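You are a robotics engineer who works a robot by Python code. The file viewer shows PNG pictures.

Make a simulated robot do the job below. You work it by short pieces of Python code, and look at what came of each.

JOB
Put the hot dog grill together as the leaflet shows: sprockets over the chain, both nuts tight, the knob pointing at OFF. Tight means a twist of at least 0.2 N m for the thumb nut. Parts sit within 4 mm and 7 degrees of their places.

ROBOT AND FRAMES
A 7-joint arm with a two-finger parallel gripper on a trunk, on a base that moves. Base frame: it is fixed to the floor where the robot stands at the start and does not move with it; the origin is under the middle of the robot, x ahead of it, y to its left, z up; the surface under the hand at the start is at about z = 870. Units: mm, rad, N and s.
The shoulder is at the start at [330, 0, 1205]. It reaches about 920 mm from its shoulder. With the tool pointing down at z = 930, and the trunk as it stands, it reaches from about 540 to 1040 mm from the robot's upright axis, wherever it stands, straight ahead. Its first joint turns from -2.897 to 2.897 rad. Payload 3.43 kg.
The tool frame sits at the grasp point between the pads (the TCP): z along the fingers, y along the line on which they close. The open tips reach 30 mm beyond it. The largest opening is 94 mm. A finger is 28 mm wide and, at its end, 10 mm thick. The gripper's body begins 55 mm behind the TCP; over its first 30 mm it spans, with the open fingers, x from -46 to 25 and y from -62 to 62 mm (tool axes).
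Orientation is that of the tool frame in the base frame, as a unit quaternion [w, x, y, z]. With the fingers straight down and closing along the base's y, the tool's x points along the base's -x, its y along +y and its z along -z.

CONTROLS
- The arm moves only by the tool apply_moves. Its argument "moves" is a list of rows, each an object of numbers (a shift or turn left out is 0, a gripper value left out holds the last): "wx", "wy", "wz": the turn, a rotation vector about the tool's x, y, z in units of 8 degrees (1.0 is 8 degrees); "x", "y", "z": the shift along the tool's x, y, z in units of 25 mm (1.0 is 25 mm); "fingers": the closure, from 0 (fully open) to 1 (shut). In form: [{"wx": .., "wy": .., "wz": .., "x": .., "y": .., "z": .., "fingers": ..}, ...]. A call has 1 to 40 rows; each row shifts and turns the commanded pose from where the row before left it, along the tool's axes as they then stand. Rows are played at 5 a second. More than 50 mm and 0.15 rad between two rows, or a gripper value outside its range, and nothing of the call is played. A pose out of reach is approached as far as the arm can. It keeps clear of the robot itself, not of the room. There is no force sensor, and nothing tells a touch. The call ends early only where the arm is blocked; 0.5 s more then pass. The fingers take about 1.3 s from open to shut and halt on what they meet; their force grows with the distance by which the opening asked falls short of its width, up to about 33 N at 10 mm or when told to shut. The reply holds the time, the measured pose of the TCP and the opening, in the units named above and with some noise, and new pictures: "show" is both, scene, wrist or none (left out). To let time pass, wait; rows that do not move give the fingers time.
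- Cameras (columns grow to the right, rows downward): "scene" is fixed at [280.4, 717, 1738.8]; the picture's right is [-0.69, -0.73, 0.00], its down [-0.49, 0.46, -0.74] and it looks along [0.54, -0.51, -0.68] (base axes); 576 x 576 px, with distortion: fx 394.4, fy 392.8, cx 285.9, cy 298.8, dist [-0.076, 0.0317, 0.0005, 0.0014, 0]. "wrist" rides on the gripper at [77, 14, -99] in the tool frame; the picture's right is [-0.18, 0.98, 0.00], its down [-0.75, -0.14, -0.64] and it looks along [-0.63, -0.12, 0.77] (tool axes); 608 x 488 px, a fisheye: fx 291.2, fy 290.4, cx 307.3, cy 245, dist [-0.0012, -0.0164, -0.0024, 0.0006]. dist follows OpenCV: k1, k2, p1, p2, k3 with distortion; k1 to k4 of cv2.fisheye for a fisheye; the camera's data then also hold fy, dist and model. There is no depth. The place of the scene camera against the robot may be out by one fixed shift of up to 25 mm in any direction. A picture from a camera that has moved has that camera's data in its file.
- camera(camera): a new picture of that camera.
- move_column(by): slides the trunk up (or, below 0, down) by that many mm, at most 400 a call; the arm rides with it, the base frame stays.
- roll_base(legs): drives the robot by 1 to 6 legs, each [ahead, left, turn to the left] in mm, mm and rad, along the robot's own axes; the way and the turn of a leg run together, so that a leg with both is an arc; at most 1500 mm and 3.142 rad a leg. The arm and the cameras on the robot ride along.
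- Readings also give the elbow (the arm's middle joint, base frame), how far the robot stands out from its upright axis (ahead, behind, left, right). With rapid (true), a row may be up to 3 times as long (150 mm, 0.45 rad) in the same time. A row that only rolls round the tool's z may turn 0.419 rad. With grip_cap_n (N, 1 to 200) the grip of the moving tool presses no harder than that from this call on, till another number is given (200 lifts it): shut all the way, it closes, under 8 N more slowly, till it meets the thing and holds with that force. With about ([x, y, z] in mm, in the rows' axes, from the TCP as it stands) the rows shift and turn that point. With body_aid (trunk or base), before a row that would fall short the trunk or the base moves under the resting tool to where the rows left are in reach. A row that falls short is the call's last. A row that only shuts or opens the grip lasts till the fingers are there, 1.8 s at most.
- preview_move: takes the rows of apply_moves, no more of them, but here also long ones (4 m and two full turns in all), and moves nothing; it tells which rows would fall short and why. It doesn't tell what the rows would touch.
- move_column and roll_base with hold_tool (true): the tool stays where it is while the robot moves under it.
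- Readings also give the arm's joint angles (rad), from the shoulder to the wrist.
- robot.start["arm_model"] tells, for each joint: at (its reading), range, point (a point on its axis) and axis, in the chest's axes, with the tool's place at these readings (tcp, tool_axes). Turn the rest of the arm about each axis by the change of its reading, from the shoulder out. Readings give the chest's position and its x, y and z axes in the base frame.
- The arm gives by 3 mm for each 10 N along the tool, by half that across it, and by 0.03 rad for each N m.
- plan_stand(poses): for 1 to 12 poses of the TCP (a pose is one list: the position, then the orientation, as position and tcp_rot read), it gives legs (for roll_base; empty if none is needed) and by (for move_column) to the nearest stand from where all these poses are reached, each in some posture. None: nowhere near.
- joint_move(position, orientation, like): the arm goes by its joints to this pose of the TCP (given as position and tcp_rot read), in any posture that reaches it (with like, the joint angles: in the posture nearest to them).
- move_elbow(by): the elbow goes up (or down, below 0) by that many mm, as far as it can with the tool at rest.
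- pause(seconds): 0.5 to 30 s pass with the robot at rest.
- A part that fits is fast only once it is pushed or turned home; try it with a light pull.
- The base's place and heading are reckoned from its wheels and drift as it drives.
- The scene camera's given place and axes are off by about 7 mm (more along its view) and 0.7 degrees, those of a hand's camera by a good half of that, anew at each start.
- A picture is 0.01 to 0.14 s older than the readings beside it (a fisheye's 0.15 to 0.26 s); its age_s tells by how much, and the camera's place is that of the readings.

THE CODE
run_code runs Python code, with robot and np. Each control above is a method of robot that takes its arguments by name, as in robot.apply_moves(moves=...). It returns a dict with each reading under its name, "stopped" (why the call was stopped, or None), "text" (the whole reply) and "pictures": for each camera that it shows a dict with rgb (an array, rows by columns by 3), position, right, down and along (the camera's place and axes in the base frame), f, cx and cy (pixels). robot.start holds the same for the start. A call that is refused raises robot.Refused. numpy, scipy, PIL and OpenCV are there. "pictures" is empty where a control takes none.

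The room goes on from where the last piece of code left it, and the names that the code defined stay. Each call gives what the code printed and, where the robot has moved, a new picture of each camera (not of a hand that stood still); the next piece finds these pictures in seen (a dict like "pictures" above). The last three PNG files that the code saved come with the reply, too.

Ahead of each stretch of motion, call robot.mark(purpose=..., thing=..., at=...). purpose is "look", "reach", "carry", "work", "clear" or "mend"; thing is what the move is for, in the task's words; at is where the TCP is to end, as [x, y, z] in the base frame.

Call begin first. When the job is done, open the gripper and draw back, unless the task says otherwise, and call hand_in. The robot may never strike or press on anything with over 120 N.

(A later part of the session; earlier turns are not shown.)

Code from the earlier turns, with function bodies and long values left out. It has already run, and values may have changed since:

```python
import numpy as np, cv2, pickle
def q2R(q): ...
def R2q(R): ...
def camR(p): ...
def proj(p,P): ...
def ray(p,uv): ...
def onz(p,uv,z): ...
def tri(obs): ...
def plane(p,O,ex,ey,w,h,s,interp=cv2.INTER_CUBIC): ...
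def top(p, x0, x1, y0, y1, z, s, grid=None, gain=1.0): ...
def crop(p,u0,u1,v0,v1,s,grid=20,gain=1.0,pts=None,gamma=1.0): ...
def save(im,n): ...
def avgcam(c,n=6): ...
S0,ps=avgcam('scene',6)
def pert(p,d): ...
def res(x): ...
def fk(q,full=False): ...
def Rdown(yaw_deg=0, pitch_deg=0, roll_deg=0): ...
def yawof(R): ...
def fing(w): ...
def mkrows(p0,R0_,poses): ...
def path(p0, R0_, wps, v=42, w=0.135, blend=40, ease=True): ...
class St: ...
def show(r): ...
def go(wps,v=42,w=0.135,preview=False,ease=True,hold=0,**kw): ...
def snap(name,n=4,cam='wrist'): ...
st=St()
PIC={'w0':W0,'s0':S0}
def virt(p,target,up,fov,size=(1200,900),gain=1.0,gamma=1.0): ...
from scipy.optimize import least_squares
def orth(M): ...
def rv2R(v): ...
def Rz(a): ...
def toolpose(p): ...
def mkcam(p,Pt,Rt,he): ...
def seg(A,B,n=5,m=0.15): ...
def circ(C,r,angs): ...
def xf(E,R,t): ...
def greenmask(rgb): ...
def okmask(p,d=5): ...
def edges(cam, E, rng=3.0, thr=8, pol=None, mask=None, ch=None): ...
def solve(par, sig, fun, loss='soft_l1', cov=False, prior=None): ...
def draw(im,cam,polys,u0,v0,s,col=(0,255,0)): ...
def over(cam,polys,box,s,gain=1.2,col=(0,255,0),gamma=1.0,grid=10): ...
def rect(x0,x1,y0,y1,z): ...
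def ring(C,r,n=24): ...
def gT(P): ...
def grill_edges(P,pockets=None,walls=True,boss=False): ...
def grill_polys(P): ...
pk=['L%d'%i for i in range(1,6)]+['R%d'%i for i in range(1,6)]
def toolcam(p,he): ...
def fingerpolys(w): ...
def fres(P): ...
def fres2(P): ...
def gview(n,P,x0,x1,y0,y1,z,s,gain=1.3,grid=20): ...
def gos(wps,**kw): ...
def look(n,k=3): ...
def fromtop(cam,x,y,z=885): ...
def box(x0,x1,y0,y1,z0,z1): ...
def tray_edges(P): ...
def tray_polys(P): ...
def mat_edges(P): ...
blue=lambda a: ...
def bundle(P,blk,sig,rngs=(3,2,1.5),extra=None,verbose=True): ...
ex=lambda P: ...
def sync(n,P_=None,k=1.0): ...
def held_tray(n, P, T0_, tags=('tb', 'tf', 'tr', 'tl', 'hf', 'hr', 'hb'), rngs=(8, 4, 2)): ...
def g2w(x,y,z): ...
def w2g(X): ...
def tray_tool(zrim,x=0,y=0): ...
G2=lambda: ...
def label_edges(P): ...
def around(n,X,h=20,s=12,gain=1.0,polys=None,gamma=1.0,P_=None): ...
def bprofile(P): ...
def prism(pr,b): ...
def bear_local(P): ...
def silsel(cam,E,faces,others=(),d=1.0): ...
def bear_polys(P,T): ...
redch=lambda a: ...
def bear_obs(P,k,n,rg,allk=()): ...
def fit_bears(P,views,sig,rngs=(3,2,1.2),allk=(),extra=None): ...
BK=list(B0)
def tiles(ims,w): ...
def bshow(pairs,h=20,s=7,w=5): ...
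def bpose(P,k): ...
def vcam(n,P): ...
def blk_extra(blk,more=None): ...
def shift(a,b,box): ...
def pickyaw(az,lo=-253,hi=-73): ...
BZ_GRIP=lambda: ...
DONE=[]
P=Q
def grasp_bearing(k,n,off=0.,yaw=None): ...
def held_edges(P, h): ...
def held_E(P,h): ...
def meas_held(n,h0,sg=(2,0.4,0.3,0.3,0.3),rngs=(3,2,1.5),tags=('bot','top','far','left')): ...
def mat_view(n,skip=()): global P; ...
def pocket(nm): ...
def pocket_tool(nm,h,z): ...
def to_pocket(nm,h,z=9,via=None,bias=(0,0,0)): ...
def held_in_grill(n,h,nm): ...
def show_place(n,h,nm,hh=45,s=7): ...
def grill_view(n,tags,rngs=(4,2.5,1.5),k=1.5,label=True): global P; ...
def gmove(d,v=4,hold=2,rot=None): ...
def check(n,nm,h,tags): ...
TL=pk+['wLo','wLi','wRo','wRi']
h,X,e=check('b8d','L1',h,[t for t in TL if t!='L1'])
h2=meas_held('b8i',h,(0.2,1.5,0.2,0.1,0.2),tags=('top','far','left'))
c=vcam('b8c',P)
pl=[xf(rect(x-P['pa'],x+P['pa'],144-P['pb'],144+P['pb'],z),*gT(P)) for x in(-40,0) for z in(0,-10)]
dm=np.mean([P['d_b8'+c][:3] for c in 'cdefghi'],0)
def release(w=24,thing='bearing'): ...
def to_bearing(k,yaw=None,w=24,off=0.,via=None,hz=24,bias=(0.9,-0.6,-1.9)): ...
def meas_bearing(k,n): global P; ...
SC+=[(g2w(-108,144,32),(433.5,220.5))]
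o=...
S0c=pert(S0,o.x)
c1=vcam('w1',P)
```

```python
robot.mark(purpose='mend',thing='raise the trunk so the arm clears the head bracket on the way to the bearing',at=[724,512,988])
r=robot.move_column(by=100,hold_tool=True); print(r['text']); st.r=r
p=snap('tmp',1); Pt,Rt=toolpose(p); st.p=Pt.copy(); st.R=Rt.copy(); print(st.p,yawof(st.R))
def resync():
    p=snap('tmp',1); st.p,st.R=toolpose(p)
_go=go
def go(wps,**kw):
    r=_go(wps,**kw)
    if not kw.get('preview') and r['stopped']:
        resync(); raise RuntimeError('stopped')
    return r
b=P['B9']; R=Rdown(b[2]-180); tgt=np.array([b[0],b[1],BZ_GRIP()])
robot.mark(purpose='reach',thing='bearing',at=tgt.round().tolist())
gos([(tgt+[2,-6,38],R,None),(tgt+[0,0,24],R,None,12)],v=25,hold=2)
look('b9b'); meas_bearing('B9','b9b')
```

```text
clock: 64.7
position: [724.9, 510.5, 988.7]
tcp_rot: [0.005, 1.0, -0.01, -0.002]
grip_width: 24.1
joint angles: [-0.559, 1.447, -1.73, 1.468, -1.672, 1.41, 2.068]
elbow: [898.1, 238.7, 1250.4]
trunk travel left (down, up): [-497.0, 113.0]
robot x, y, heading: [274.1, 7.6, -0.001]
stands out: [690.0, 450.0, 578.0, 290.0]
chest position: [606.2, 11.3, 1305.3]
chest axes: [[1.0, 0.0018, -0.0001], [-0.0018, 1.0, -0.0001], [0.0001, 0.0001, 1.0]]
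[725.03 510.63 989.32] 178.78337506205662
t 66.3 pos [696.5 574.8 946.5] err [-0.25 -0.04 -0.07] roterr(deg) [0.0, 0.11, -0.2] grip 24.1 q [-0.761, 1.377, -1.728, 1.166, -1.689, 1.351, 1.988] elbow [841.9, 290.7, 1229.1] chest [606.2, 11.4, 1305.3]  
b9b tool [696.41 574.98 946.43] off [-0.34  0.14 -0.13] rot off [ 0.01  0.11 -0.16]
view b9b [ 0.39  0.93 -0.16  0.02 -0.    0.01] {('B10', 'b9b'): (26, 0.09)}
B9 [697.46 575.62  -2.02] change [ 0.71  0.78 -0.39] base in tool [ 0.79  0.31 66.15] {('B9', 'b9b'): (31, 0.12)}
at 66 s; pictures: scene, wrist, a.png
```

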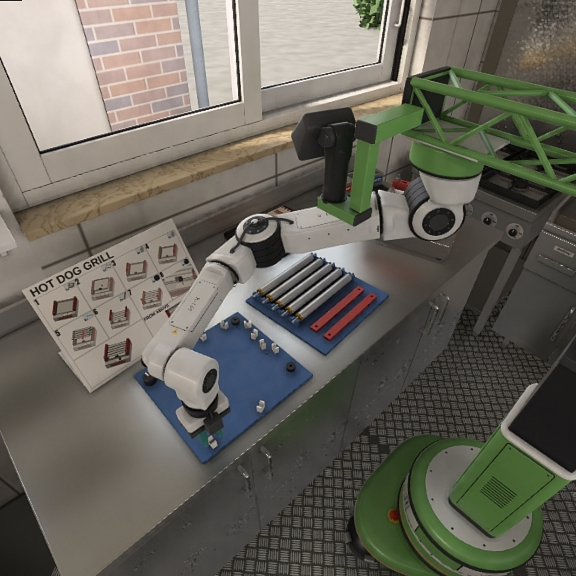

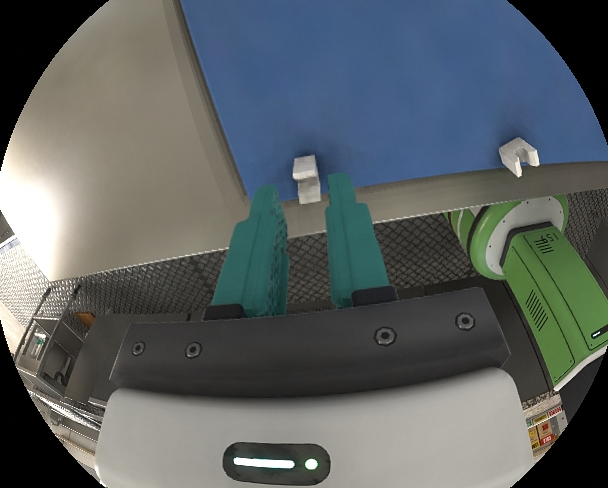

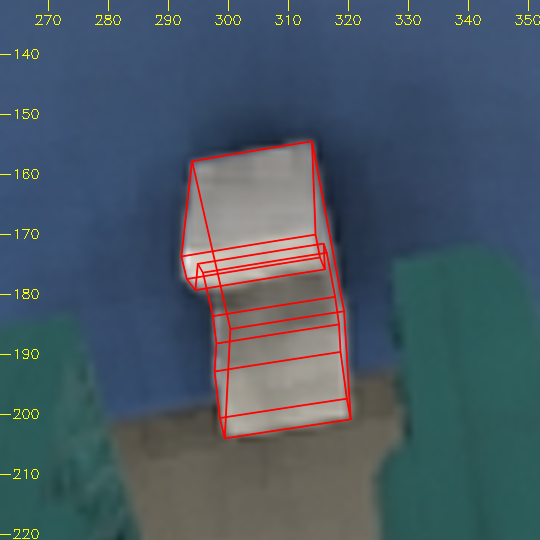

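```python
def pick_and_measure(k,na,nb,off=0.):
    r=grasp_bearing(k,na,off)
    assert 10.3<r['grip_width']<12.3, 'grip'
    look(nb); mat_view(nb,[k]); Pt,Rt=vcam(nb,P)['tool']
    h=meas_held(nb,[off,Pt[2]-P['bz']+0.3,0.15,0,0],(2,0.35,0.2,0.1,0.2)); DONE.append(k); return h
FILLED=['L1']
def tags_for(nm): return [t for t in TL if t!=nm and t not in FILLED]
def show1(n,h,nm): save(show_place(n,h,nm,30,7),'a.png')
h=pick_and_measure('B9','b9b','b9c')
to_pocket('L2',h,z=8)
h,X,e=check('b9d','L2',h,tags_for('L2')); show1('b9d',h,'L2')
```

```text
move [  0.66  -0.29 -23.71] dyaw -0.25
t 67.6 pos [697.5 574.3 921. ] err [ 0.09 -0.26 -1.86] roterr(deg) [0.0, 0.11, 0.04] grip 24.1 q [-0.77, 1.342, -1.745, 1.131, -1.709, 1.318, 1.97] elbow [836.8, 290.4, 1212.1] chest [606.2, 11.4, 1305.3]  
t 68.9 pos [697.3 574.7 921. ] err [-0.11  0.14 -1.86] roterr(deg) [0.0, 0.11, 0.04] grip 11.0 q [-0.768, 1.342, -1.745, 1.134, -1.709, 1.318, 1.974] elbow [836.8, 290.4, 1212.1] chest [606.2, 11.4, 1305.3]  
b9c tool [697.55 574.41 922.09] off [ 0.14 -0.14 -0.77] rot off [0.02 0.06 0.05]
view b9c [ 0.49  0.68  0.28  0.01 -0.    0.03] {('B10', 'b9c'): (21, 0.15)}
held [-1.08 42.66 -0.05 -0.02  0.  ] {'bot': (6, 0.21), 'far': (3, -0.13), 'left': (5, -0.11), 'top': (6, -0.11)}
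t 75.4 pos [ 837.9 -391.7 1034.1] err [-4.35  1.41 -1.38] roterr(deg) [0.02, -0.11, -0.4] grip 11.0 q [1.887, 1.71, -1.88, 1.705, -1.468, 1.246, -0.51] elbow [527.2, -349.5, 1339.4] chest [605.7, 12.0, 1299.7]  
b9d tool [ 838.17 -391.56 1034.42] off [-4.08  1.54 -1.06] rot off [-0.01 -0.11 -0.4 ]
held [-1.04 42.67 -0.08 -0.04  0.02] {'bot': (6, 0.12), 'far': (3, -0.07), 'left': (5, -0.03), 'top': (6, -0.02)}
grill_edges b9d 42 med 0.26 {}
label_edges b9d 36 med 0.07 {}
d [-0.15 -0.86  0.15 -0.05  0.02 -0.02] [0.1  0.09 0.25]
foot - pocket [-3.75  1.88  7.08] tilt/yaw [-0.07 -0.03 -0.43]
at 75 s; pictures: scene, wrist, a.png
```

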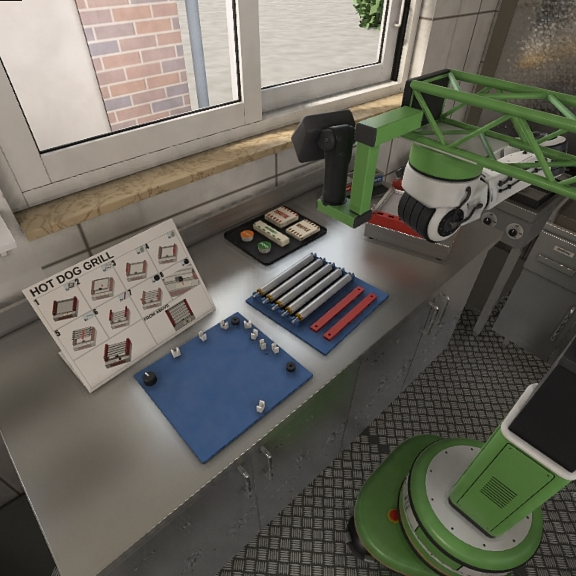

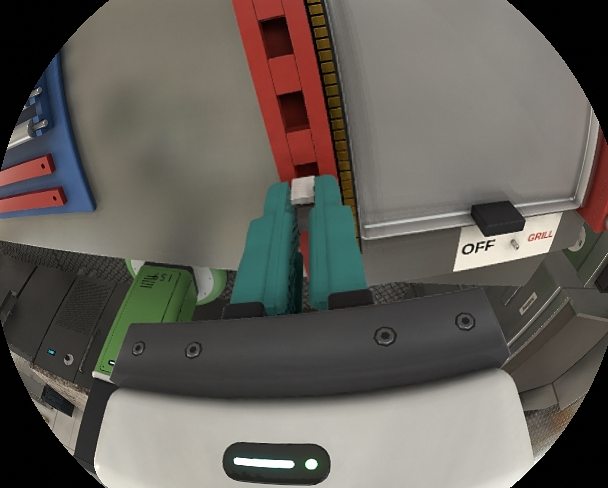

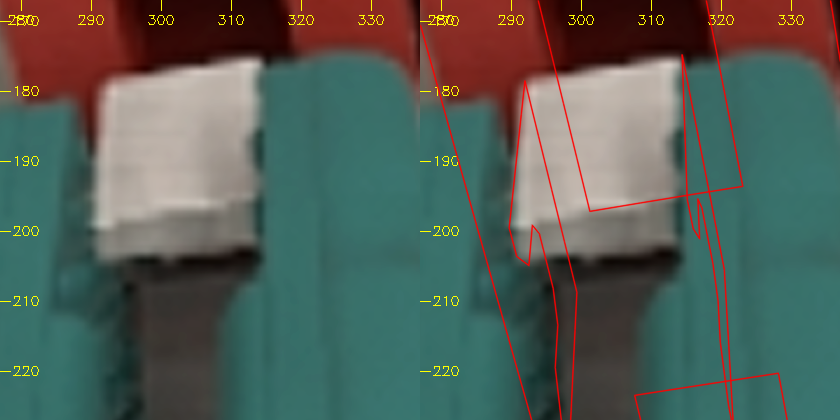

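```python
def reframe(dpos,drot):
    st.p=st.p+np.array(dpos,float); st.R=rv2R(drot)@st.R
def insert(nm,h,X,e,base):
    tg=tags_for(nm); Rg=Rz(P['g'][3]); i=0
    while np.abs(X[:2]).max()>0.6 or X[2]>4.2 or abs(e[2])>0.6:
        if i>=3: raise RuntimeError('not aligned')
        gmove([-X[0],-X[1],min(2.6-X[2],-0.4) if X[2]>2 else 0],v=5,rot=[0,0,-e[2]] if abs(e[2])>0.2 else None)
        h,X,e=check(base+'m%d'%i,nm,h,tg); i+=1
    c=-0.7*X[:2]
    gos([(st.p+Rg@[c[0],c[1],-X[2]+0.8],st.R,None),(st.p+Rg@[c[0],c[1],-X[2]-3.6],st.R,None)],v=2.6,hold=1,ease=False)
    n=base+'in'; look(n); grill_view(n,tg); X,e=held_in_grill(n,h,nm)
    h2=meas_held(n,h,(1,1,0.2,0.1,0.2),tags=('top','far','left'))
    if X[2]>-2.2 or abs(h2[0]-h[0])>0.6 or h2[1]<h[1]-1:
        show1(n,h,nm); raise RuntimeError('did not enter')
    gmove([-0.5*X[0],-0.5*X[1],-9.6-X[2]-1.2],v=4,hold=1)
    n=base+'home'; look(n); grill_view(n,tg); h2=meas_held(n,h,(0.2,1.5,0.2,0.1,0.2),tags=('top','far','left')); X,e=held_in_grill(n,h2,nm); show1(n,h2,nm)
    assert X[2]<-8.8,'not home'
    FILLED.append(nm); print(nm,'seated',X)
reframe([-3.6,0.7,-0.6],[0,-0.03,-0.24])
insert('L2',h,X,e,'b9')
```

```text
t 76.3 pos [ 843.5 -393.1 1029.5] err [ 0.71  0.   -0.9 ] roterr(deg) [-0.1, -0.1, -0.02] grip 11.0 q [1.871, 1.702, -1.885, 1.691, -1.473, 1.243, -0.515] elbow [530.9, -349.5, 1339.0] chest [605.7, 12.0, 1299.7]  
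b9m0 tool [ 843.38 -392.59 1029.85] off [ 0.59  0.51 -0.54] rot off [-0.07 -0.07 -0.12]
held [-1.08 42.7  -0.07 -0.06  0.04] {'bot': (6, 0.16), 'far': (3, -0.14), 'left': (5, -0.06), 'top': (6, -0.05)}
grill_edges b9m0 41 med 0.23 {}
label_edges b9m0 36 med 0.08 {}
d [ 0.02 -0.29  0.12 -0.03  0.    0.06] [0.1  0.09 0.25]
foot - pocket [ 1.21 -0.19  2.45] tilt/yaw [-0.12  0.    0.1 ]
t 77.2 pos [ 841.8 -394.1 1028.6] err [ 0.22 -0.83 -1.4 ] roterr(deg) [-0.1, -0.1, -0.02] grip 11.0 q [1.874, 1.702, -1.887, 1.691, -1.473, 1.241, -0.518] elbow [529.5, -352.2, 1335.9] chest [605.7, 12.0, 1299.7]  
b9m1 tool [ 842.25 -393.28 1029.12] off [ 0.68 -0.01 -0.88] rot off [-0.07 -0.09 -0.07]
held [-1.06 42.74 -0.06 -0.07  0.06] {'bot': (6, 0.13), 'far': (3, -0.22), 'left': (5, -0.06), 'top': (6, 0.05)}
grill_edges b9m1 40 med 0.20 {}
label_edges b9m1 36 med 0.09 {}
d [-0.45 -0.33 -0.38 -0.02  0.02 -0.02] [0.1  0.09 0.25]
foot - pocket [-0.5  -0.42  1.18] tilt/yaw [-0.11  0.    0.05]
t 78.1 pos [ 841.9 -391.8 1024.3] err [ 0.07  1.09 -0.92] roterr(deg) [-0.11, 0.01, -0.02] grip 11.0 q [1.871, 1.695, -1.894, 1.691, -1.482, 1.236, -0.513] elbow [533.2, -351.9, 1333.9] chest [605.7, 12.0, 1299.7]  
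b9in tool [ 841.89 -392.31 1024.16] off [ 0.06  0.58 -1.07] rot off [-0.1   0.03 -0.07]
grill_edges b9in 40 med 0.21 {}
label_edges b9in 36 med 0.07 {}
d [-0.02 -0.57  1.08 -0.04  0.01 -0.01] [0.1  0.09 0.24]
foot - pocket [-0.32  0.24 -2.33] tilt/yaw [-0.14  0.13  0.05]
held [-1.06 42.67 -0.06 -0.07  0.06] {'far': (3, -0.04), 'left': (5, -0.07), 'top': (6, 0.01)}
t 79.0 pos [ 843.  -392.4 1017.7] err [0.98 0.55 0.95] roterr(deg) [-0.02, 0.14, -0.25] grip 11.0 q [1.864, 1.684, -1.904, 1.682, -1.491, 1.23, -0.513] elbow [532.9, -354.5, 1329.8] chest [605.5, 12.0, 1299.9]  
b9home tool [ 842.49 -392.69 1017.45] off [0.47 0.26 0.7 ] rot off [-0.06  0.12 -0.19]
grill_edges b9home 40 med 0.18 {}
label_edges b9home 36 med 0.05 {}
d [-0.47 -0.33  0.51 -0.03  0.02  0.01] [0.09 0.08 0.22]
held [-1.05 42.78  0.06 -0.09  0.07] {'far': (3, 0.18), 'left': (4, 0.09), 'top': (6, -0.12)}
foot - pocket [-0.26  0.01 -9.64] tilt/yaw [-0.05  0.22 -0.05]
L2 seated [-0.26  0.01 -9.64]
at 79 s; pictures: scene, wrist, a.png
```

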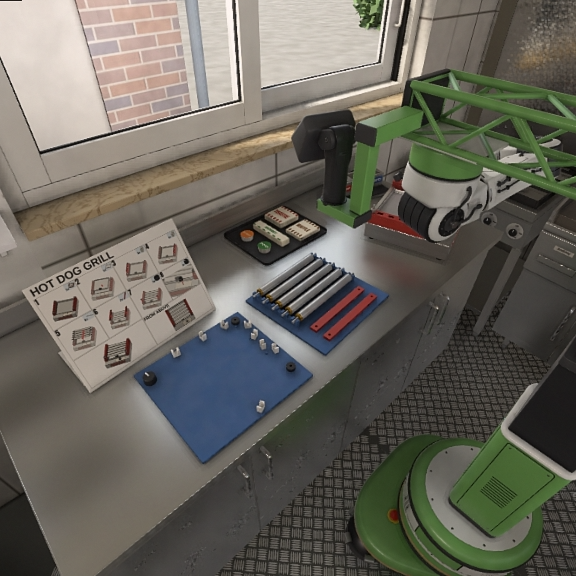

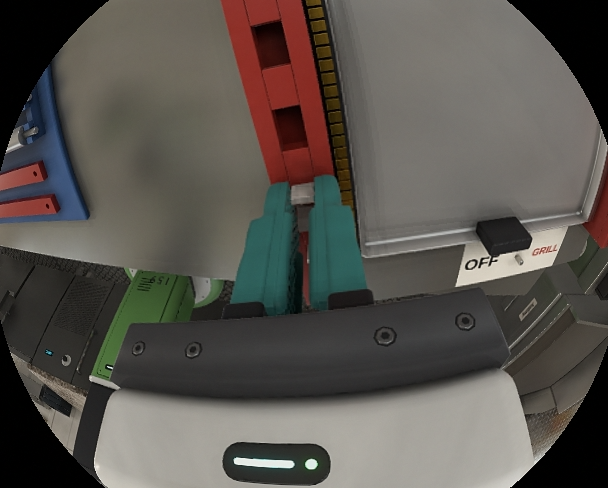

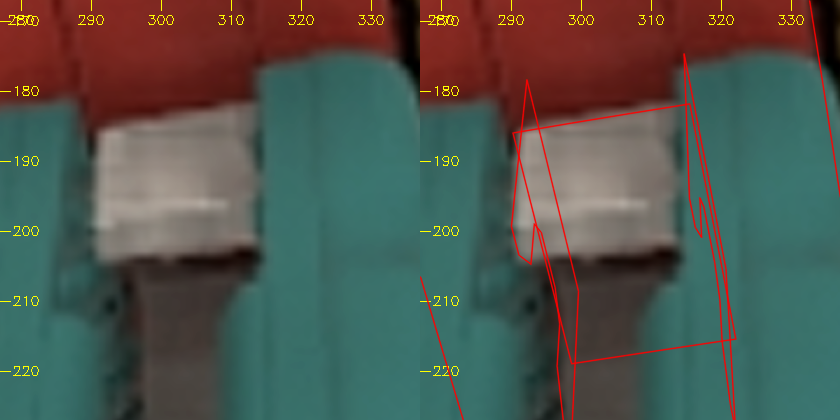

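```python
def insert(nm,h,X,e,base):
    tg=tags_for(nm); Rg=Rz(P['g'][3]); i=0
    while np.abs(X[:2]).max()>0.7 or X[2]>4.5 or abs(e[2])>0.6:
        if i>=3: raise RuntimeError('not aligned')
        gmove([-0.82*X[0],-0.85*X[1],min(2.8-X[2],-0.3) if X[2]>2 else 0],v=5,rot=[0,0,-0.8*e[2]] if abs(e[2])>0.25 else None)
        h,X,e=check(base+'m%d'%i,nm,h,tg); i+=1
    c=-0.7*X[:2]
    gos([(st.p+Rg@[c[0],c[1],-X[2]+0.8],st.R,None),(st.p+Rg@[c[0],c[1],-X[2]-4.0],st.R,None)],v=2.6,hold=1,ease=False)
    n=base+'in'; look(n); grill_view(n,tg); X,e=held_in_grill(n,h,nm)
    h2=meas_held(n,h,(1,1,0.2,0.1,0.2),tags=('top','far','left'))
    if X[2]>-2.0 or abs(h2[0]-h[0])>0.6 or h2[1]<h[1]-1:
        show1(n,h,nm); raise RuntimeError('did not enter')
    gmove([-0.5*X[0],-0.5*X[1],-9.6-X[2]-1.0],v=4,hold=1)
    n=base+'home'; look(n); grill_view(n,tg); h2=meas_held(n,h,(0.2,1.5,0.2,0.1,0.2),tags=('top','far','left')); X,e=held_in_grill(n,h2,nm); show1(n,h2,nm)
    assert X[2]<-8.8,'not home'
    FILLED.append(nm); print(nm,'seated',X)
def show(r):
    p=np.array(r['position']); print('t',r['clock'],'pos',p,'err',p-st.p,'grip',r['grip_width'],'q7',r['joint angles'][6],'elb',r['elbow'],r['stopped'] or '')
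release()
to_bearing('B1',bias=(0,0,-0.5)); look('b1a'); meas_bearing('B1','b1a')
```

```text
t 80.0 pos [ 844.  -393.8 1016.3] err [ 1.98 -0.85 -0.45] grip 24.2 q7 -0.52 elb [534.5, -355.4, 1331.7] 
t 86.0 pos [976.5 498.4 946. ] err [-0.56  1.77 -1.07] grip 24.2 q7 -0.021 elb [933.9, 183.6, 1236.2] 
b1a tool [976.64 498.16 946.75] off [-0.42  1.53 -0.31] rot off [ 0.14 -0.13 -0.24]
view b1a [ 0.26 -0.51  0.16 -0.   -0.02  0.1 ] {('B10', 'b1a'): (18, 0.1)}
B1 [977.4  496.83  78.09] change [ 0.35  0.2  -0.54] base in tool [-0.89  0.52 66.8 ] {('B1', 'b1a'): (41, 0.2)}
at 86 s; pictures: scene, wrist, a.png
```

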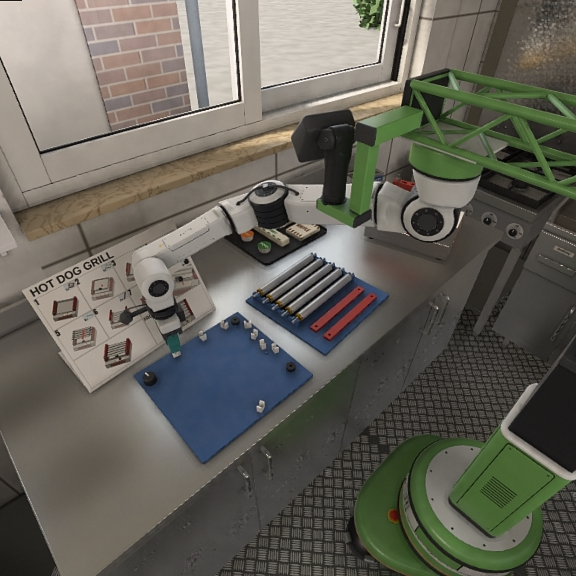

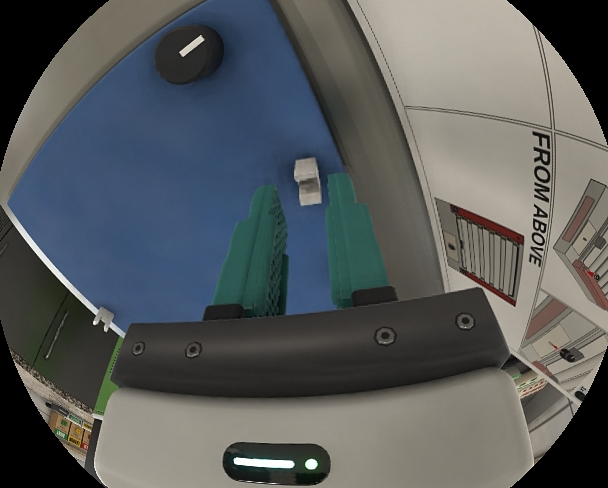

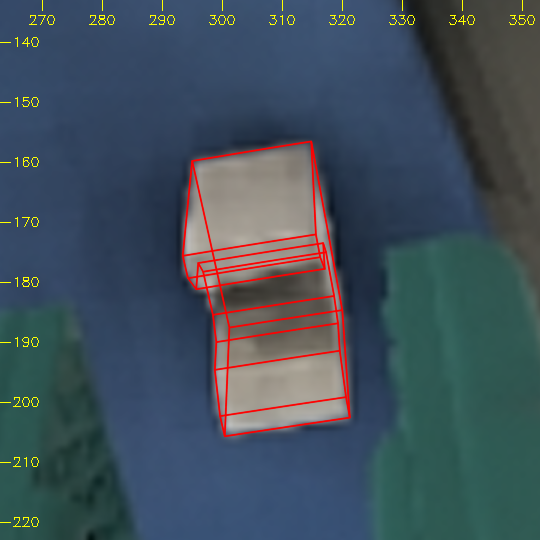

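```python
c=vcam('b1a',P); save(virt(c,[1085,425,935],[0.5,0,0.85],62,(1100,900),1.25),'b.png')
h=pick_and_measure('B1','b1a','b1b')
to_pocket('L3',h,z=7,bias=(0.3,0.2,-0.5),via=[([930,100,1045],0.5),([915,-230,1085],0.9)])
h,X,e=check('b1c','L3',h,tags_for('L3'))
insert('L3',h,X,e,'b1')
```

```text
move [  0.51  -0.82 -24.35] dyaw -0.4
t 87.1 pos [977.4 496.3 922.5] err [-0.17  0.49 -0.21] grip 24.2 q7 -0.038 elb [928.4, 184.8, 1224.6] 
t 88.1 pos [977.5 496.4 922.2] err [-0.07  0.59 -0.51] grip 11.2 q7 -0.04 elb [925.1, 185.3, 1221.5] 
b1b tool [977.65 496.73 922.5 ] off [ 0.09  0.93 -0.22] rot off [ 0.11 -0.12  0.24]
view b1b [-0.08  0.16 -0.25  0.01 -0.04  0.04] {('B10', 'b1b'): (16, 0.16)}
held [-0.47 42.68 -0.07 -0.04 -0.  ] {'bot': (6, 0.42), 'far': (3, -0.69), 'left': (5, -0.18), 'top': (6, -0.14)}
t 94.0 pos [ 880.7 -383.2 1033.4] err [ 1.12 -1.43 -1.6 ] grip 11.2 q7 -0.471 elb [563.0, -357.7, 1326.7] 
b1c tool [ 880.32 -383.59 1033.9 ] off [ 0.74 -1.82 -1.1 ] rot off [0.16 0.13 0.3 ]
held [-0.54 42.74 -0.03 -0.07  0.02] {'bot': (6, 0.26), 'far': (4, -0.32), 'left': (5, 0.02), 'top': (6, -0.03)}
grill_edges b1c 53 med 0.15 {'wLi': -0.7}
label_edges b1c 25 med 0.05 {}
d [-0.22 -0.03 -0.63  0.    0.01  0.01] [0.1  0.09 0.25]
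foot - pocket [-0.53 -1.92  5.71] tilt/yaw [0.19 0.15 0.29]
t 94.7 pos [ 881.1 -381.2 1030.1] err [ 1.58 -1.12 -1.99] grip 11.2 q7 -0.456 elb [564.4, -358.0, 1326.7] 
b1m0 tool [ 881.06 -380.96 1030.76] off [ 1.54 -0.87 -1.33] rot off [0.2  0.16 0.03]
held [-0.65 42.71 -0.04 -0.1   0.02] {'bot': (6, 0.07), 'far': (4, 0.62), 'left': (5, -0.01), 'top': (6, -0.2)}
grill_edges b1m0 49 med 0.23 {'wLi': -0.4}
label_edges b1m0 25 med 0.05 {}
d [-0.85 -0.9   0.14 -0.03  0.02 -0.01] [0.1  0.09 0.25]
foot - pocket [-0.03 -0.23  3.38] tilt/yaw [ 0.21  0.23 -0.22]
t 95.7 pos [ 880.2 -380.3 1024. ] err [ 0.7  -0.38 -0.71] grip 11.2 q7 -0.454 elb [563.6, -357.3, 1320.8] 
b1in tool [ 880.48 -380.4  1023.3 ] off [ 0.98 -0.48 -1.41] rot off [0.23 0.14 0.01]
grill_edges b1in 44 med 0.27 {}
label_edges b1in 22 med 0.13 {}
d [-0.35 -1.41  2.26 -0.11  0.03 -0.  ] [0.1  0.09 0.25]
foot - pocket [-0.11 -0.21 -1.96] tilt/yaw [ 0.16  0.23 -0.24]
held [-0.38 42.41  0.02 -0.11  0.02] {'far': (3, 0.25), 'left': (5, 0.05), 'top': (6, -0.09)}
Traceback (most recent call last):
  File "code55", line 6, in <module>
    insert('L3',h,X,e,'b1')
    ~~~~~~^^^^^^^^^^^^^^^^^
  File "code54", line 13, in insert
    show1(n,h,nm); raise RuntimeError('did not enter')
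                   ^^^^^^^^^^^^^^^^^^^^^^^^^^^^^^^^^^^
RuntimeError: did not enter
at 96 s; pictures: scene, wrist, b.png, a.png
```

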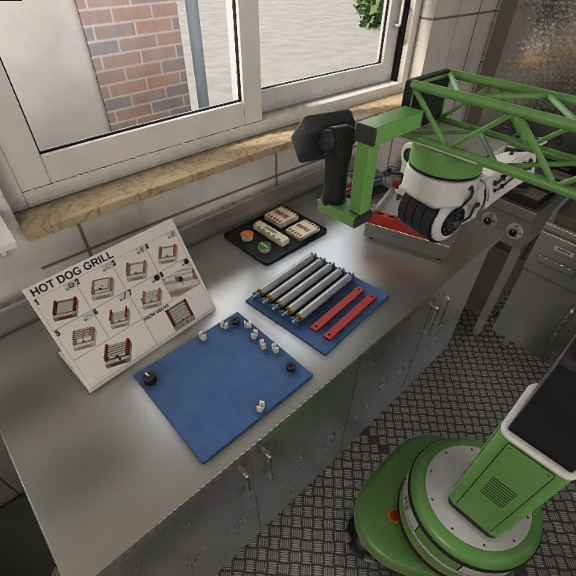

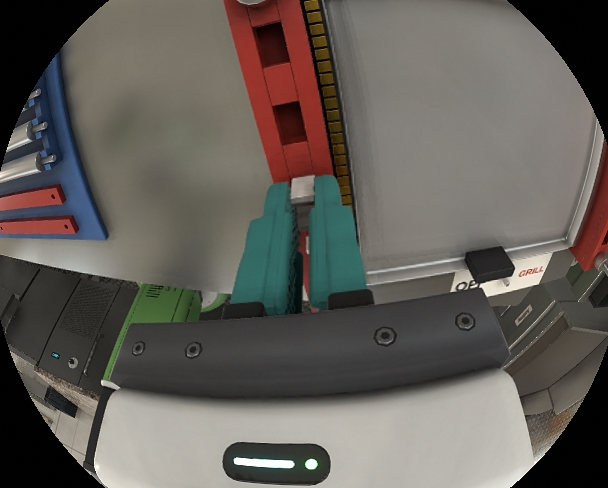

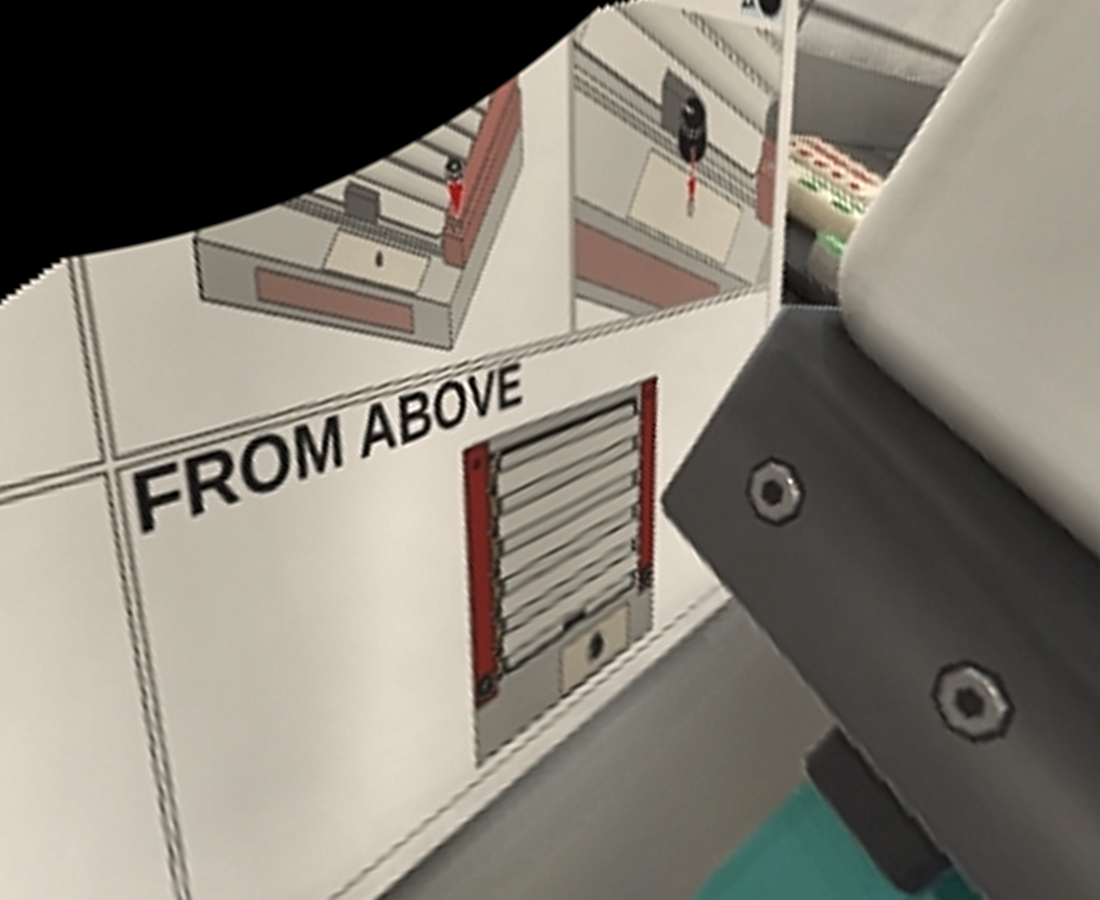

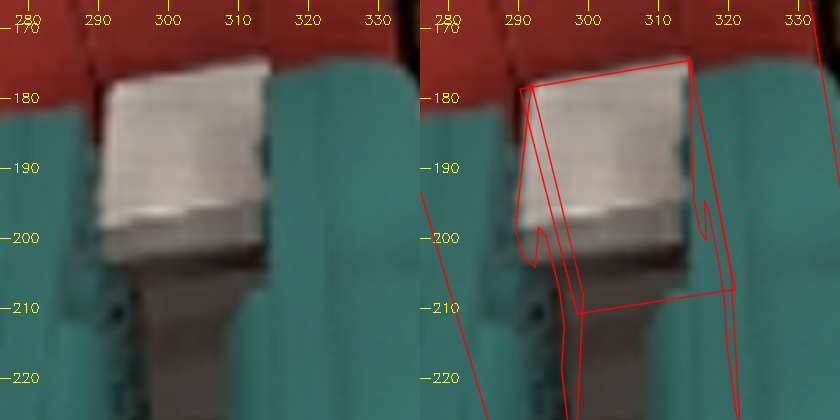

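```python
def home(nm,h,base,dz):
    tg=tags_for(nm); gmove([0,0,dz],v=4,hold=2)
    n=base+'home'; look(n); grill_view(n,tg); h2=meas_held(n,h,(0.2,1.5,0.2,0.1,0.2),tags=('top','far','left')); X,e=held_in_grill(n,h2,nm); show1(n,h2,nm)
    assert X[2]<-8.8,'not home'
    FILLED.append(nm); print(nm,'seated',X)
def insert(nm,h,X,e,base,n0):
    tg=tags_for(nm); Rg=Rz(P['g'][3]); i=0
    while np.abs(X[:2]).max()>0.7 or X[2]>4.5 or abs(e[2])>0.6:
        if i>=3: raise RuntimeError('not aligned')
        gmove([-0.82*X[0],-0.85*X[1],min(2.8-X[2],-0.3) if X[2]>2 else 0],v=5,rot=[0,0,-0.6*e[2]] if abs(e[2])>0.35 else None)
        n0=base+'m%d'%i; h,X,e=check(n0,nm,h,tg); i+=1
    c=-0.7*X[:2]; off0=vcam(n0,P)['tool'][0][2]-st.p[2]
    gos([(st.p+Rg@[c[0],c[1],-X[2]+0.8],st.R,None),(st.p+Rg@[c[0],c[1],-X[2]-4.5],st.R,None)],v=2.7,ease=False)
    n=base+'in'; p=look(n); lag=p['tp'][0][2]-st.p[2]-off0; print('held back by',lag)
    h2=meas_held(n,h,(1,1,0.2,0.1,0.2),tags=('top','far','left'))
    if lag>2.3 or abs(h2[0]-h[0])>0.7 or h2[1]<h[1]-1.2:
        grill_view(n,tg); held_in_grill(n,h,nm); show1(n,h,nm); raise RuntimeError('did not enter')
    home(nm,h,base,-6.1)
home('L3',h,'b1',-6.6)
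release()
to_bearing('B2',yaw=P['B2'][2],bias=(0,0.5,-0.5),via=[([905,-240,1075],0.12),([925,60,1040],0.55)]); look('b2a'); meas_bearing('B2','b2a')
```

```text
t 96.5 pos [ 880.8 -380.6 1018.6] err [ 1.3  -0.68  0.49] grip 11.2 q7 -0.454 elb [566.0, -360.2, 1317.5] 
b1home tool [ 880.35 -381.25 1017.28] off [ 0.85 -1.33 -0.84] rot off [0.23 0.16 0.06]
grill_edges b1home 41 med 0.20 {'wLi': -0.4}
label_edges b1home 19 med 0.04 {}
d [-0.53 -0.06  0.08 -0.02  0.02 -0.01] [0.09 0.09 0.24]
held [-0.55 42.66  0.12 -0.08  0.03] {'far': (3, 0.32), 'left': (4, 0.08), 'top': (6, -0.02)}
foot - pocket [ -0.14   0.27 -10.13] tilt/yaw [ 0.25  0.18 -0.22]
L3 seated [ -0.14   0.27 -10.13]
t 97.3 pos [ 880.9 -380.8 1018.1] err [ 1.4  -0.88 -0.01] grip 24.2 q7 -0.454 elb [566.0, -360.2, 1317.5] 
t 103.4 pos [978.1 408.2 945.6] err [ 0.48 -0.06 -1.47] grip 24.2 q7 -1.738 elb [965.6, 88.3, 1244.4] 
b2a tool [977.51 408.91 946.03] off [-0.11  0.65 -1.04] rot off [ 0.2   0.22 -0.28]
view b2a [ 1.27 -0.12 -0.49  0.01 -0.08 -0.02] {('B3', 'b2a'): (42, 0.12), ('B4', 'b2a'): (20, 0.18), ('B5', 'b2a'): (31, 0.09)}
B2 [977.81 408.8    2.73] change [0.19 0.03 0.1 ] base in tool [ 0.81 -0.19 65.42] {('B2', 'b2a'): (31, 0.2)}
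at 103 s; pictures: scene, wrist, a.png
```

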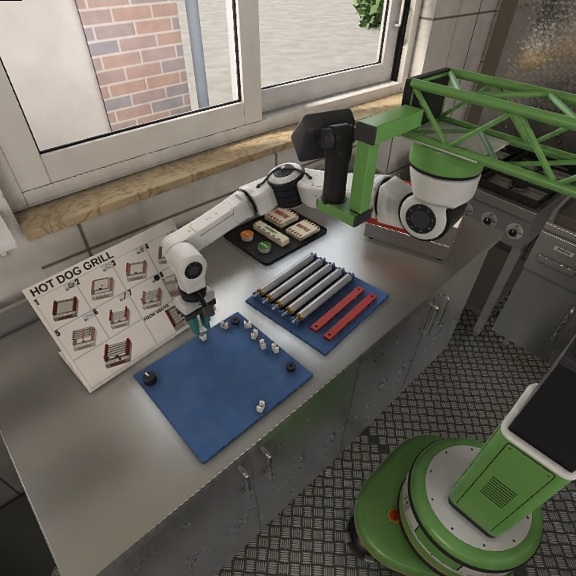

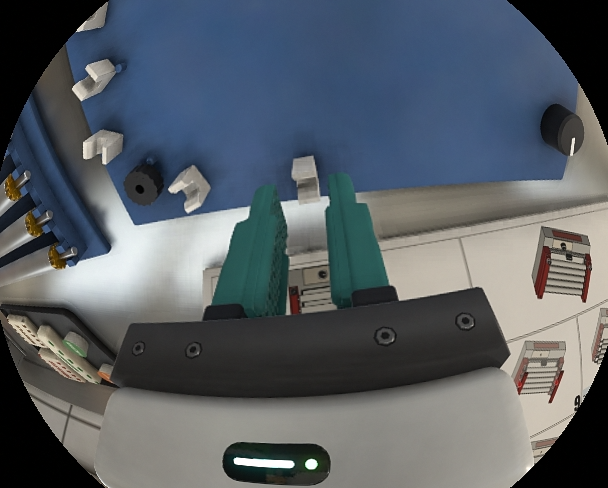

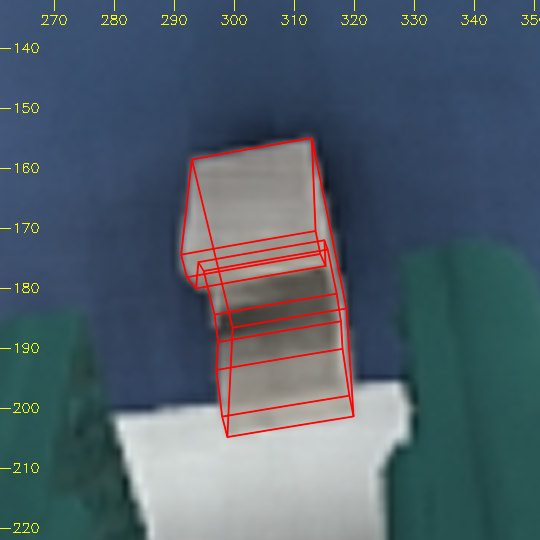

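```python
h=pick_and_measure('B2','b2a','b2b')
to_pocket('L4',h,z=6.5,bias=(0.3,-1.4,-1.0),via=[([940,100,1045],0.45),([930,-220,1085],0.88)])
h,X,e=check('b2c','L4',h,tags_for('L4')+['bLb','eLb'])
insert('L4',h,X,e,'b2','b2c')
```

```text
move [ -0.97   0.01 -22.97] dyaw 0.4
t 104.4 pos [977.3 408.4 923.3] err [ 0.65  0.13 -0.79] grip 24.2 q7 -1.756 elb [961.6, 95.6, 1230.6] 
t 105.1 pos [977.4 408.6 922.9] err [ 0.75  0.33 -1.19] grip 11.1 q7 -1.751 elb [961.0, 96.7, 1230.8] 
b2b tool [976.83 408.92 922.75] off [ 0.18  0.64 -1.34] rot off [-0.18 -0.17 -0.16]
view b2b [ 0.87  0.22 -0.2   0.01 -0.04 -0.02] {('B3', 'b2b'): (38, 0.13), ('B4', 'b2b'): (19, 0.11), ('B5', 'b2b'): (19, 0.13)}
held [-0.28 42.98  0.09 -0.04  0.02] {'bot': (6, 0.31), 'far': (3, -0.2), 'left': (5, -0.11), 'top': (6, -0.23)}
t 111.2 pos [ 916.7 -369.7 1031. ] err [-0.85 -1.36 -4.3 ] grip 11.0 q7 -0.407 elb [598.9, -361.8, 1324.3] 
b2c tool [ 916.89 -369.79 1032.91] off [-0.67 -1.45 -2.39] rot off [-0.06  0.09  0.02]
held [-0.28 43.04  0.1  -0.05  0.02] {'bot': (6, 0.16), 'far': (4, -0.42), 'left': (5, 0.12), 'top': (6, 0.03)}
grill_edges b2c 72 med 0.14 {}
label_edges b2c 12 med 0.04 {}
d [-0.06  0.22  0.31 -0.01  0.   -0.02] [0.08 0.08 0.25]
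foot - pocket [-1.02  0.42  5.37] tilt/yaw [-0.04  0.17 -0.02]
t 111.9 pos [ 919.1 -368.9 1030.1] err [ 0.64 -0.46 -2.63] grip 11.0 q7 -0.405 elb [599.4, -363.6, 1323.6] 
b2m0 tool [ 918.07 -368.92 1030.6 ] off [-0.39 -0.49 -2.14] rot off [-0.1   0.07  0.  ]
held [-0.34 43.05  0.08 -0.07  0.01] {'bot': (6, 0.09), 'far': (3, -0.06), 'left': (5, -0.0), 'top': (6, -0.07)}
grill_edges b2m0 49 med 0.08 {'wLi': -0.4}
label_edges b2m0 12 med 0.03 {}
d [ 0.02  0.23 -0.54 -0.    0.01  0.  ] [0.14 0.09 0.31]
foot - pocket [0.39 0.88 2.18] tilt/yaw [-0.07  0.18 -0.  ]
t 112.6 pos [ 919.2 -369.9 1029.9] err [ 0.83 -0.65 -2.53] grip 11.0 q7 -0.408 elb [603.2, -361.9, 1323.0] 
b2m1 tool [ 919.24 -369.65 1030.  ] off [ 0.87 -0.4  -2.43] rot off [-0.06  0.06  0.04]
held [-0.38 43.11  0.09 -0.1   0.01] {'bot': (6, 0.23), 'far': (3, -0.81), 'left': (5, 0.1), 'top': (6, -0.05)}
grill_edges b2m1 48 med 0.11 {'wLi': -0.4}
label_edges b2m1 12 med 0.04 {}
d [-0.3   0.01 -0.42 -0.01  0.01 -0.02] [0.14 0.09 0.31]
foot - pocket [ 0.9  -0.26  1.65] tilt/yaw [-0.04  0.18  0.01]
t 113.3 pos [ 917.7 -369.7 1029.4] err [ 0.1  -0.44 -3.03] grip 11.0 q7 -0.408 elb [600.0, -361.5, 1319.2] 
b2m2 tool [ 917.81 -369.82 1029.82] off [ 0.21 -0.56 -2.61] rot off [-0.06  0.07 -0.04]
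held [-0.38 43.13  0.08 -0.11  0.  ] {'bot': (6, 0.08), 'far': (3, -0.15), 'left': (5, 0.06), 'top': (6, -0.05)}
grill_edges b2m2 48 med 0.10 {}
label_edges b2m2 11 med 0.04 {}
d [-0.21  0.12  0.2  -0.03  0.01  0.  ] [0.14 0.09 0.31]
foot - pocket [-0.41  0.06  2.07] tilt/yaw [-0.07  0.22 -0.03]
t 114.1 pos [ 919.3 -369.4 1026.6] err [ 1.41 -0.18  0.74] grip 11.0 q7 -0.41 elb [599.9, -360.4, 1320.5] 
b2in tool [ 918.27 -369.91 1026.92] off [ 0.38 -0.7   1.05] rot off [-0.05  0.1   0.  ]
held back by 3.4669278864232638
held [-0.18 42.74  0.12 -0.12 -0.01] {'far': (3, 0.44), 'left': (5, -0.07), 'top': (6, -0.1)}
grill_edges b2in 46 med 0.15 {'wLi': -0.4}
label_edges b2in 12 med 0.05 {}
d [-0.08 -0.3  -0.34 -0.03  0.01 -0.01] [0.14 0.09 0.31]
foot - pocket [-0.01 -0.58 -1.37] tilt/yaw [-0.04  0.24 -0.01]
Traceback (most recent call last):
  File "code57", line 5, in <module>
    insert('L4',h,X,e,'b2','b2c')
    ~~~~~~^^^^^^^^^^^^^^^^^^^^^^^
  File "code56", line 18, in insert
    grill_view(n,tg); held_in_grill(n,h,nm); show1(n,h,nm); raise RuntimeError('did not enter')
                                                            ^^^^^^^^^^^^^^^^^^^^^^^^^^^^^^^^^^^
RuntimeError: did not enter
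at 114 s; pictures: scene, wrist, a.png
```

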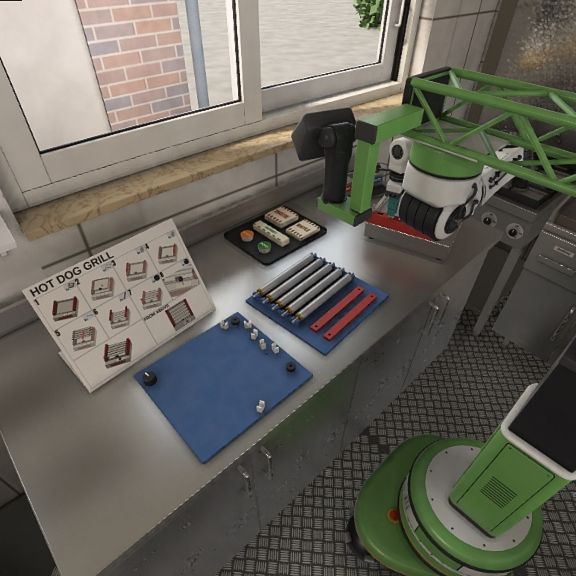

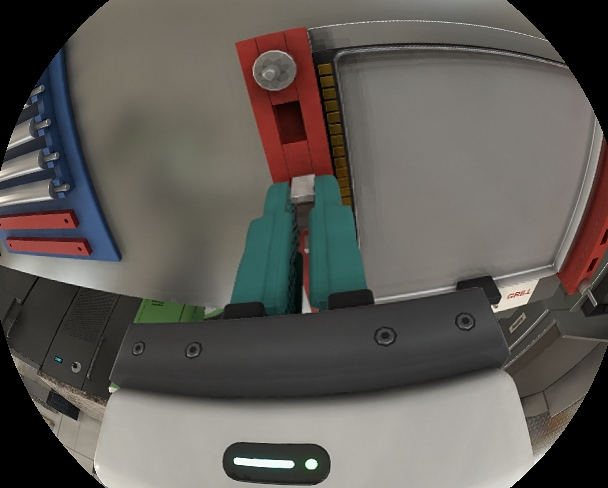

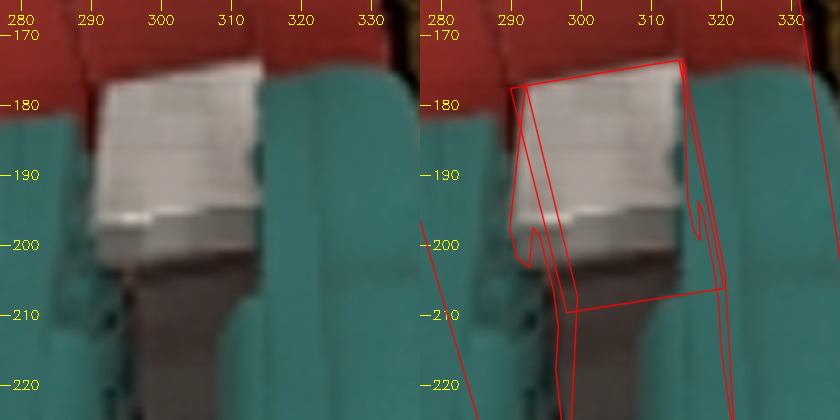

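```python
robot.mark(purpose='work',thing='bearing: slide off the pocket edge into the pocket',at=(st.p+[0,0,-5]).round().tolist())
Rg=Rz(P['g'][3]); off0=-2.4
gos([(st.p+Rg@[0,0.5,2.0],st.R,None),(st.p+Rg@[0,0.9,1.8],st.R,None),(st.p+Rg@[0,0.8,0],st.R,None)],v=2.2,ease=False,hold=1)
p=look('b2in2'); print('held back',p['tp'][0][2]-st.p[2]-off0); grill_view('b2in2',tags_for('L4')+['bLb','eLb']); X,e=held_in_grill('b2in2',h,'L4'); show1('b2in2',h,'L4')
```

```text
t 114.8 pos [ 919.6 -370.5 1022.5] err [ 1.94 -2.05 -3.36] grip 11.0 q7 -0.407 elb [603.0, -359.7, 1319.4] 
b2in2 tool [ 918.32 -369.76 1023.92] off [ 0.67 -1.31 -1.95] rot off [-0.11  0.02 -0.  ]
held back 0.45451663341148096
grill_edges b2in2 66 med 0.13 {}
label_edges b2in2 12 med 0.04 {}
d [-0.7   0.05  0.8  -0.03  0.01 -0.02] [0.07 0.08 0.24]
foot - pocket [-0.27 -0.01 -3.14] tilt/yaw [-0.13  0.13 -0.03]
at 115 s; pictures: scene, wrist, a.png
```

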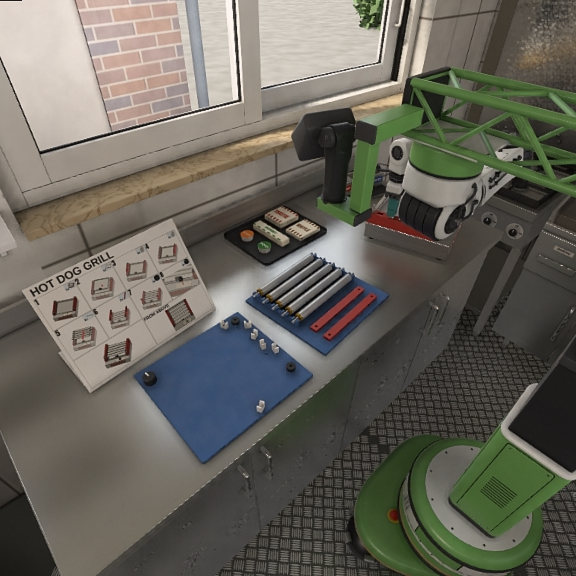

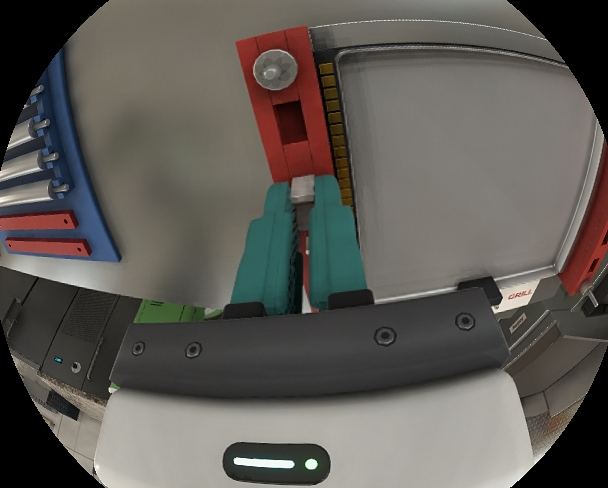

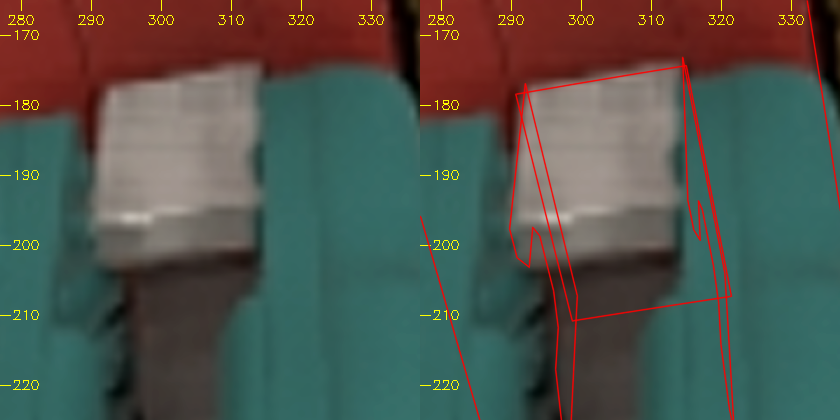

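```python
TL=pk+['wLo','wLi','wRo','wRi','bLb','eLb','bRb','eRb']
home('L4',h,'b2',-6.6)
release()
to_bearing('B10',yaw=P['B10'][2]-180,bias=(0,0.5,-0.8),via=[([915,-230,1075],0.12),([905,80,1030],0.55),([800,330,1005],0.9)]); look('b10a'); meas_bearing('B10','b10a')
```

```text
t 115.7 pos [ 918.1 -368.5 1017.3] err [ 0.44 -0.05 -1.96] grip 11.0 q7 -0.405 elb [602.7, -361.1, 1316.1] 
b2home tool [ 917.78 -369.02 1018.16] off [ 0.12 -0.57 -1.1 ] rot off [-0.19  0.02  0.03]
grill_edges b2home 61 med 0.12 {}
label_edges b2home 12 med 0.05 {}
d [-0.54 -0.38 -0.51  0.04  0.   -0.03] [0.07 0.07 0.22]
held [-0.25 42.78  0.1  -0.06  0.01] {'far': (3, 0.06), 'left': (5, -0.03), 'top': (6, -0.11)}
foot - pocket [-0.52  0.39 -9.94] tilt/yaw [-0.14  0.13 -0.02]
L4 seated [-0.52  0.39 -9.94]
t 116.7 pos [ 917.1 -368.5 1016.7] err [-0.56 -0.05 -2.56] grip 24.0 q7 -0.403 elb [602.7, -361.1, 1316.1] 
t 122.4 pos [694.1 436.3 947. ] err [ 0.29  1.5  -0.37] grip 24.0 q7 0.234 elb [917.3, 202.3, 1222.6] 
b10a tool [694.14 436.09 947.29] off [ 0.33  1.29 -0.08] rot off [-0.02  0.18  0.06]
view b10a [0. 0. 0. 0. 0. 0.] {}
B10 [692.13 435.36 114.56] change [-1.68  0.06 -0.28] base in tool [ 0.12 -1.93 67.18] {('B10', 'b10a'): (39, 0.14)}
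at 122 s; pictures: scene, wrist, a.png
```

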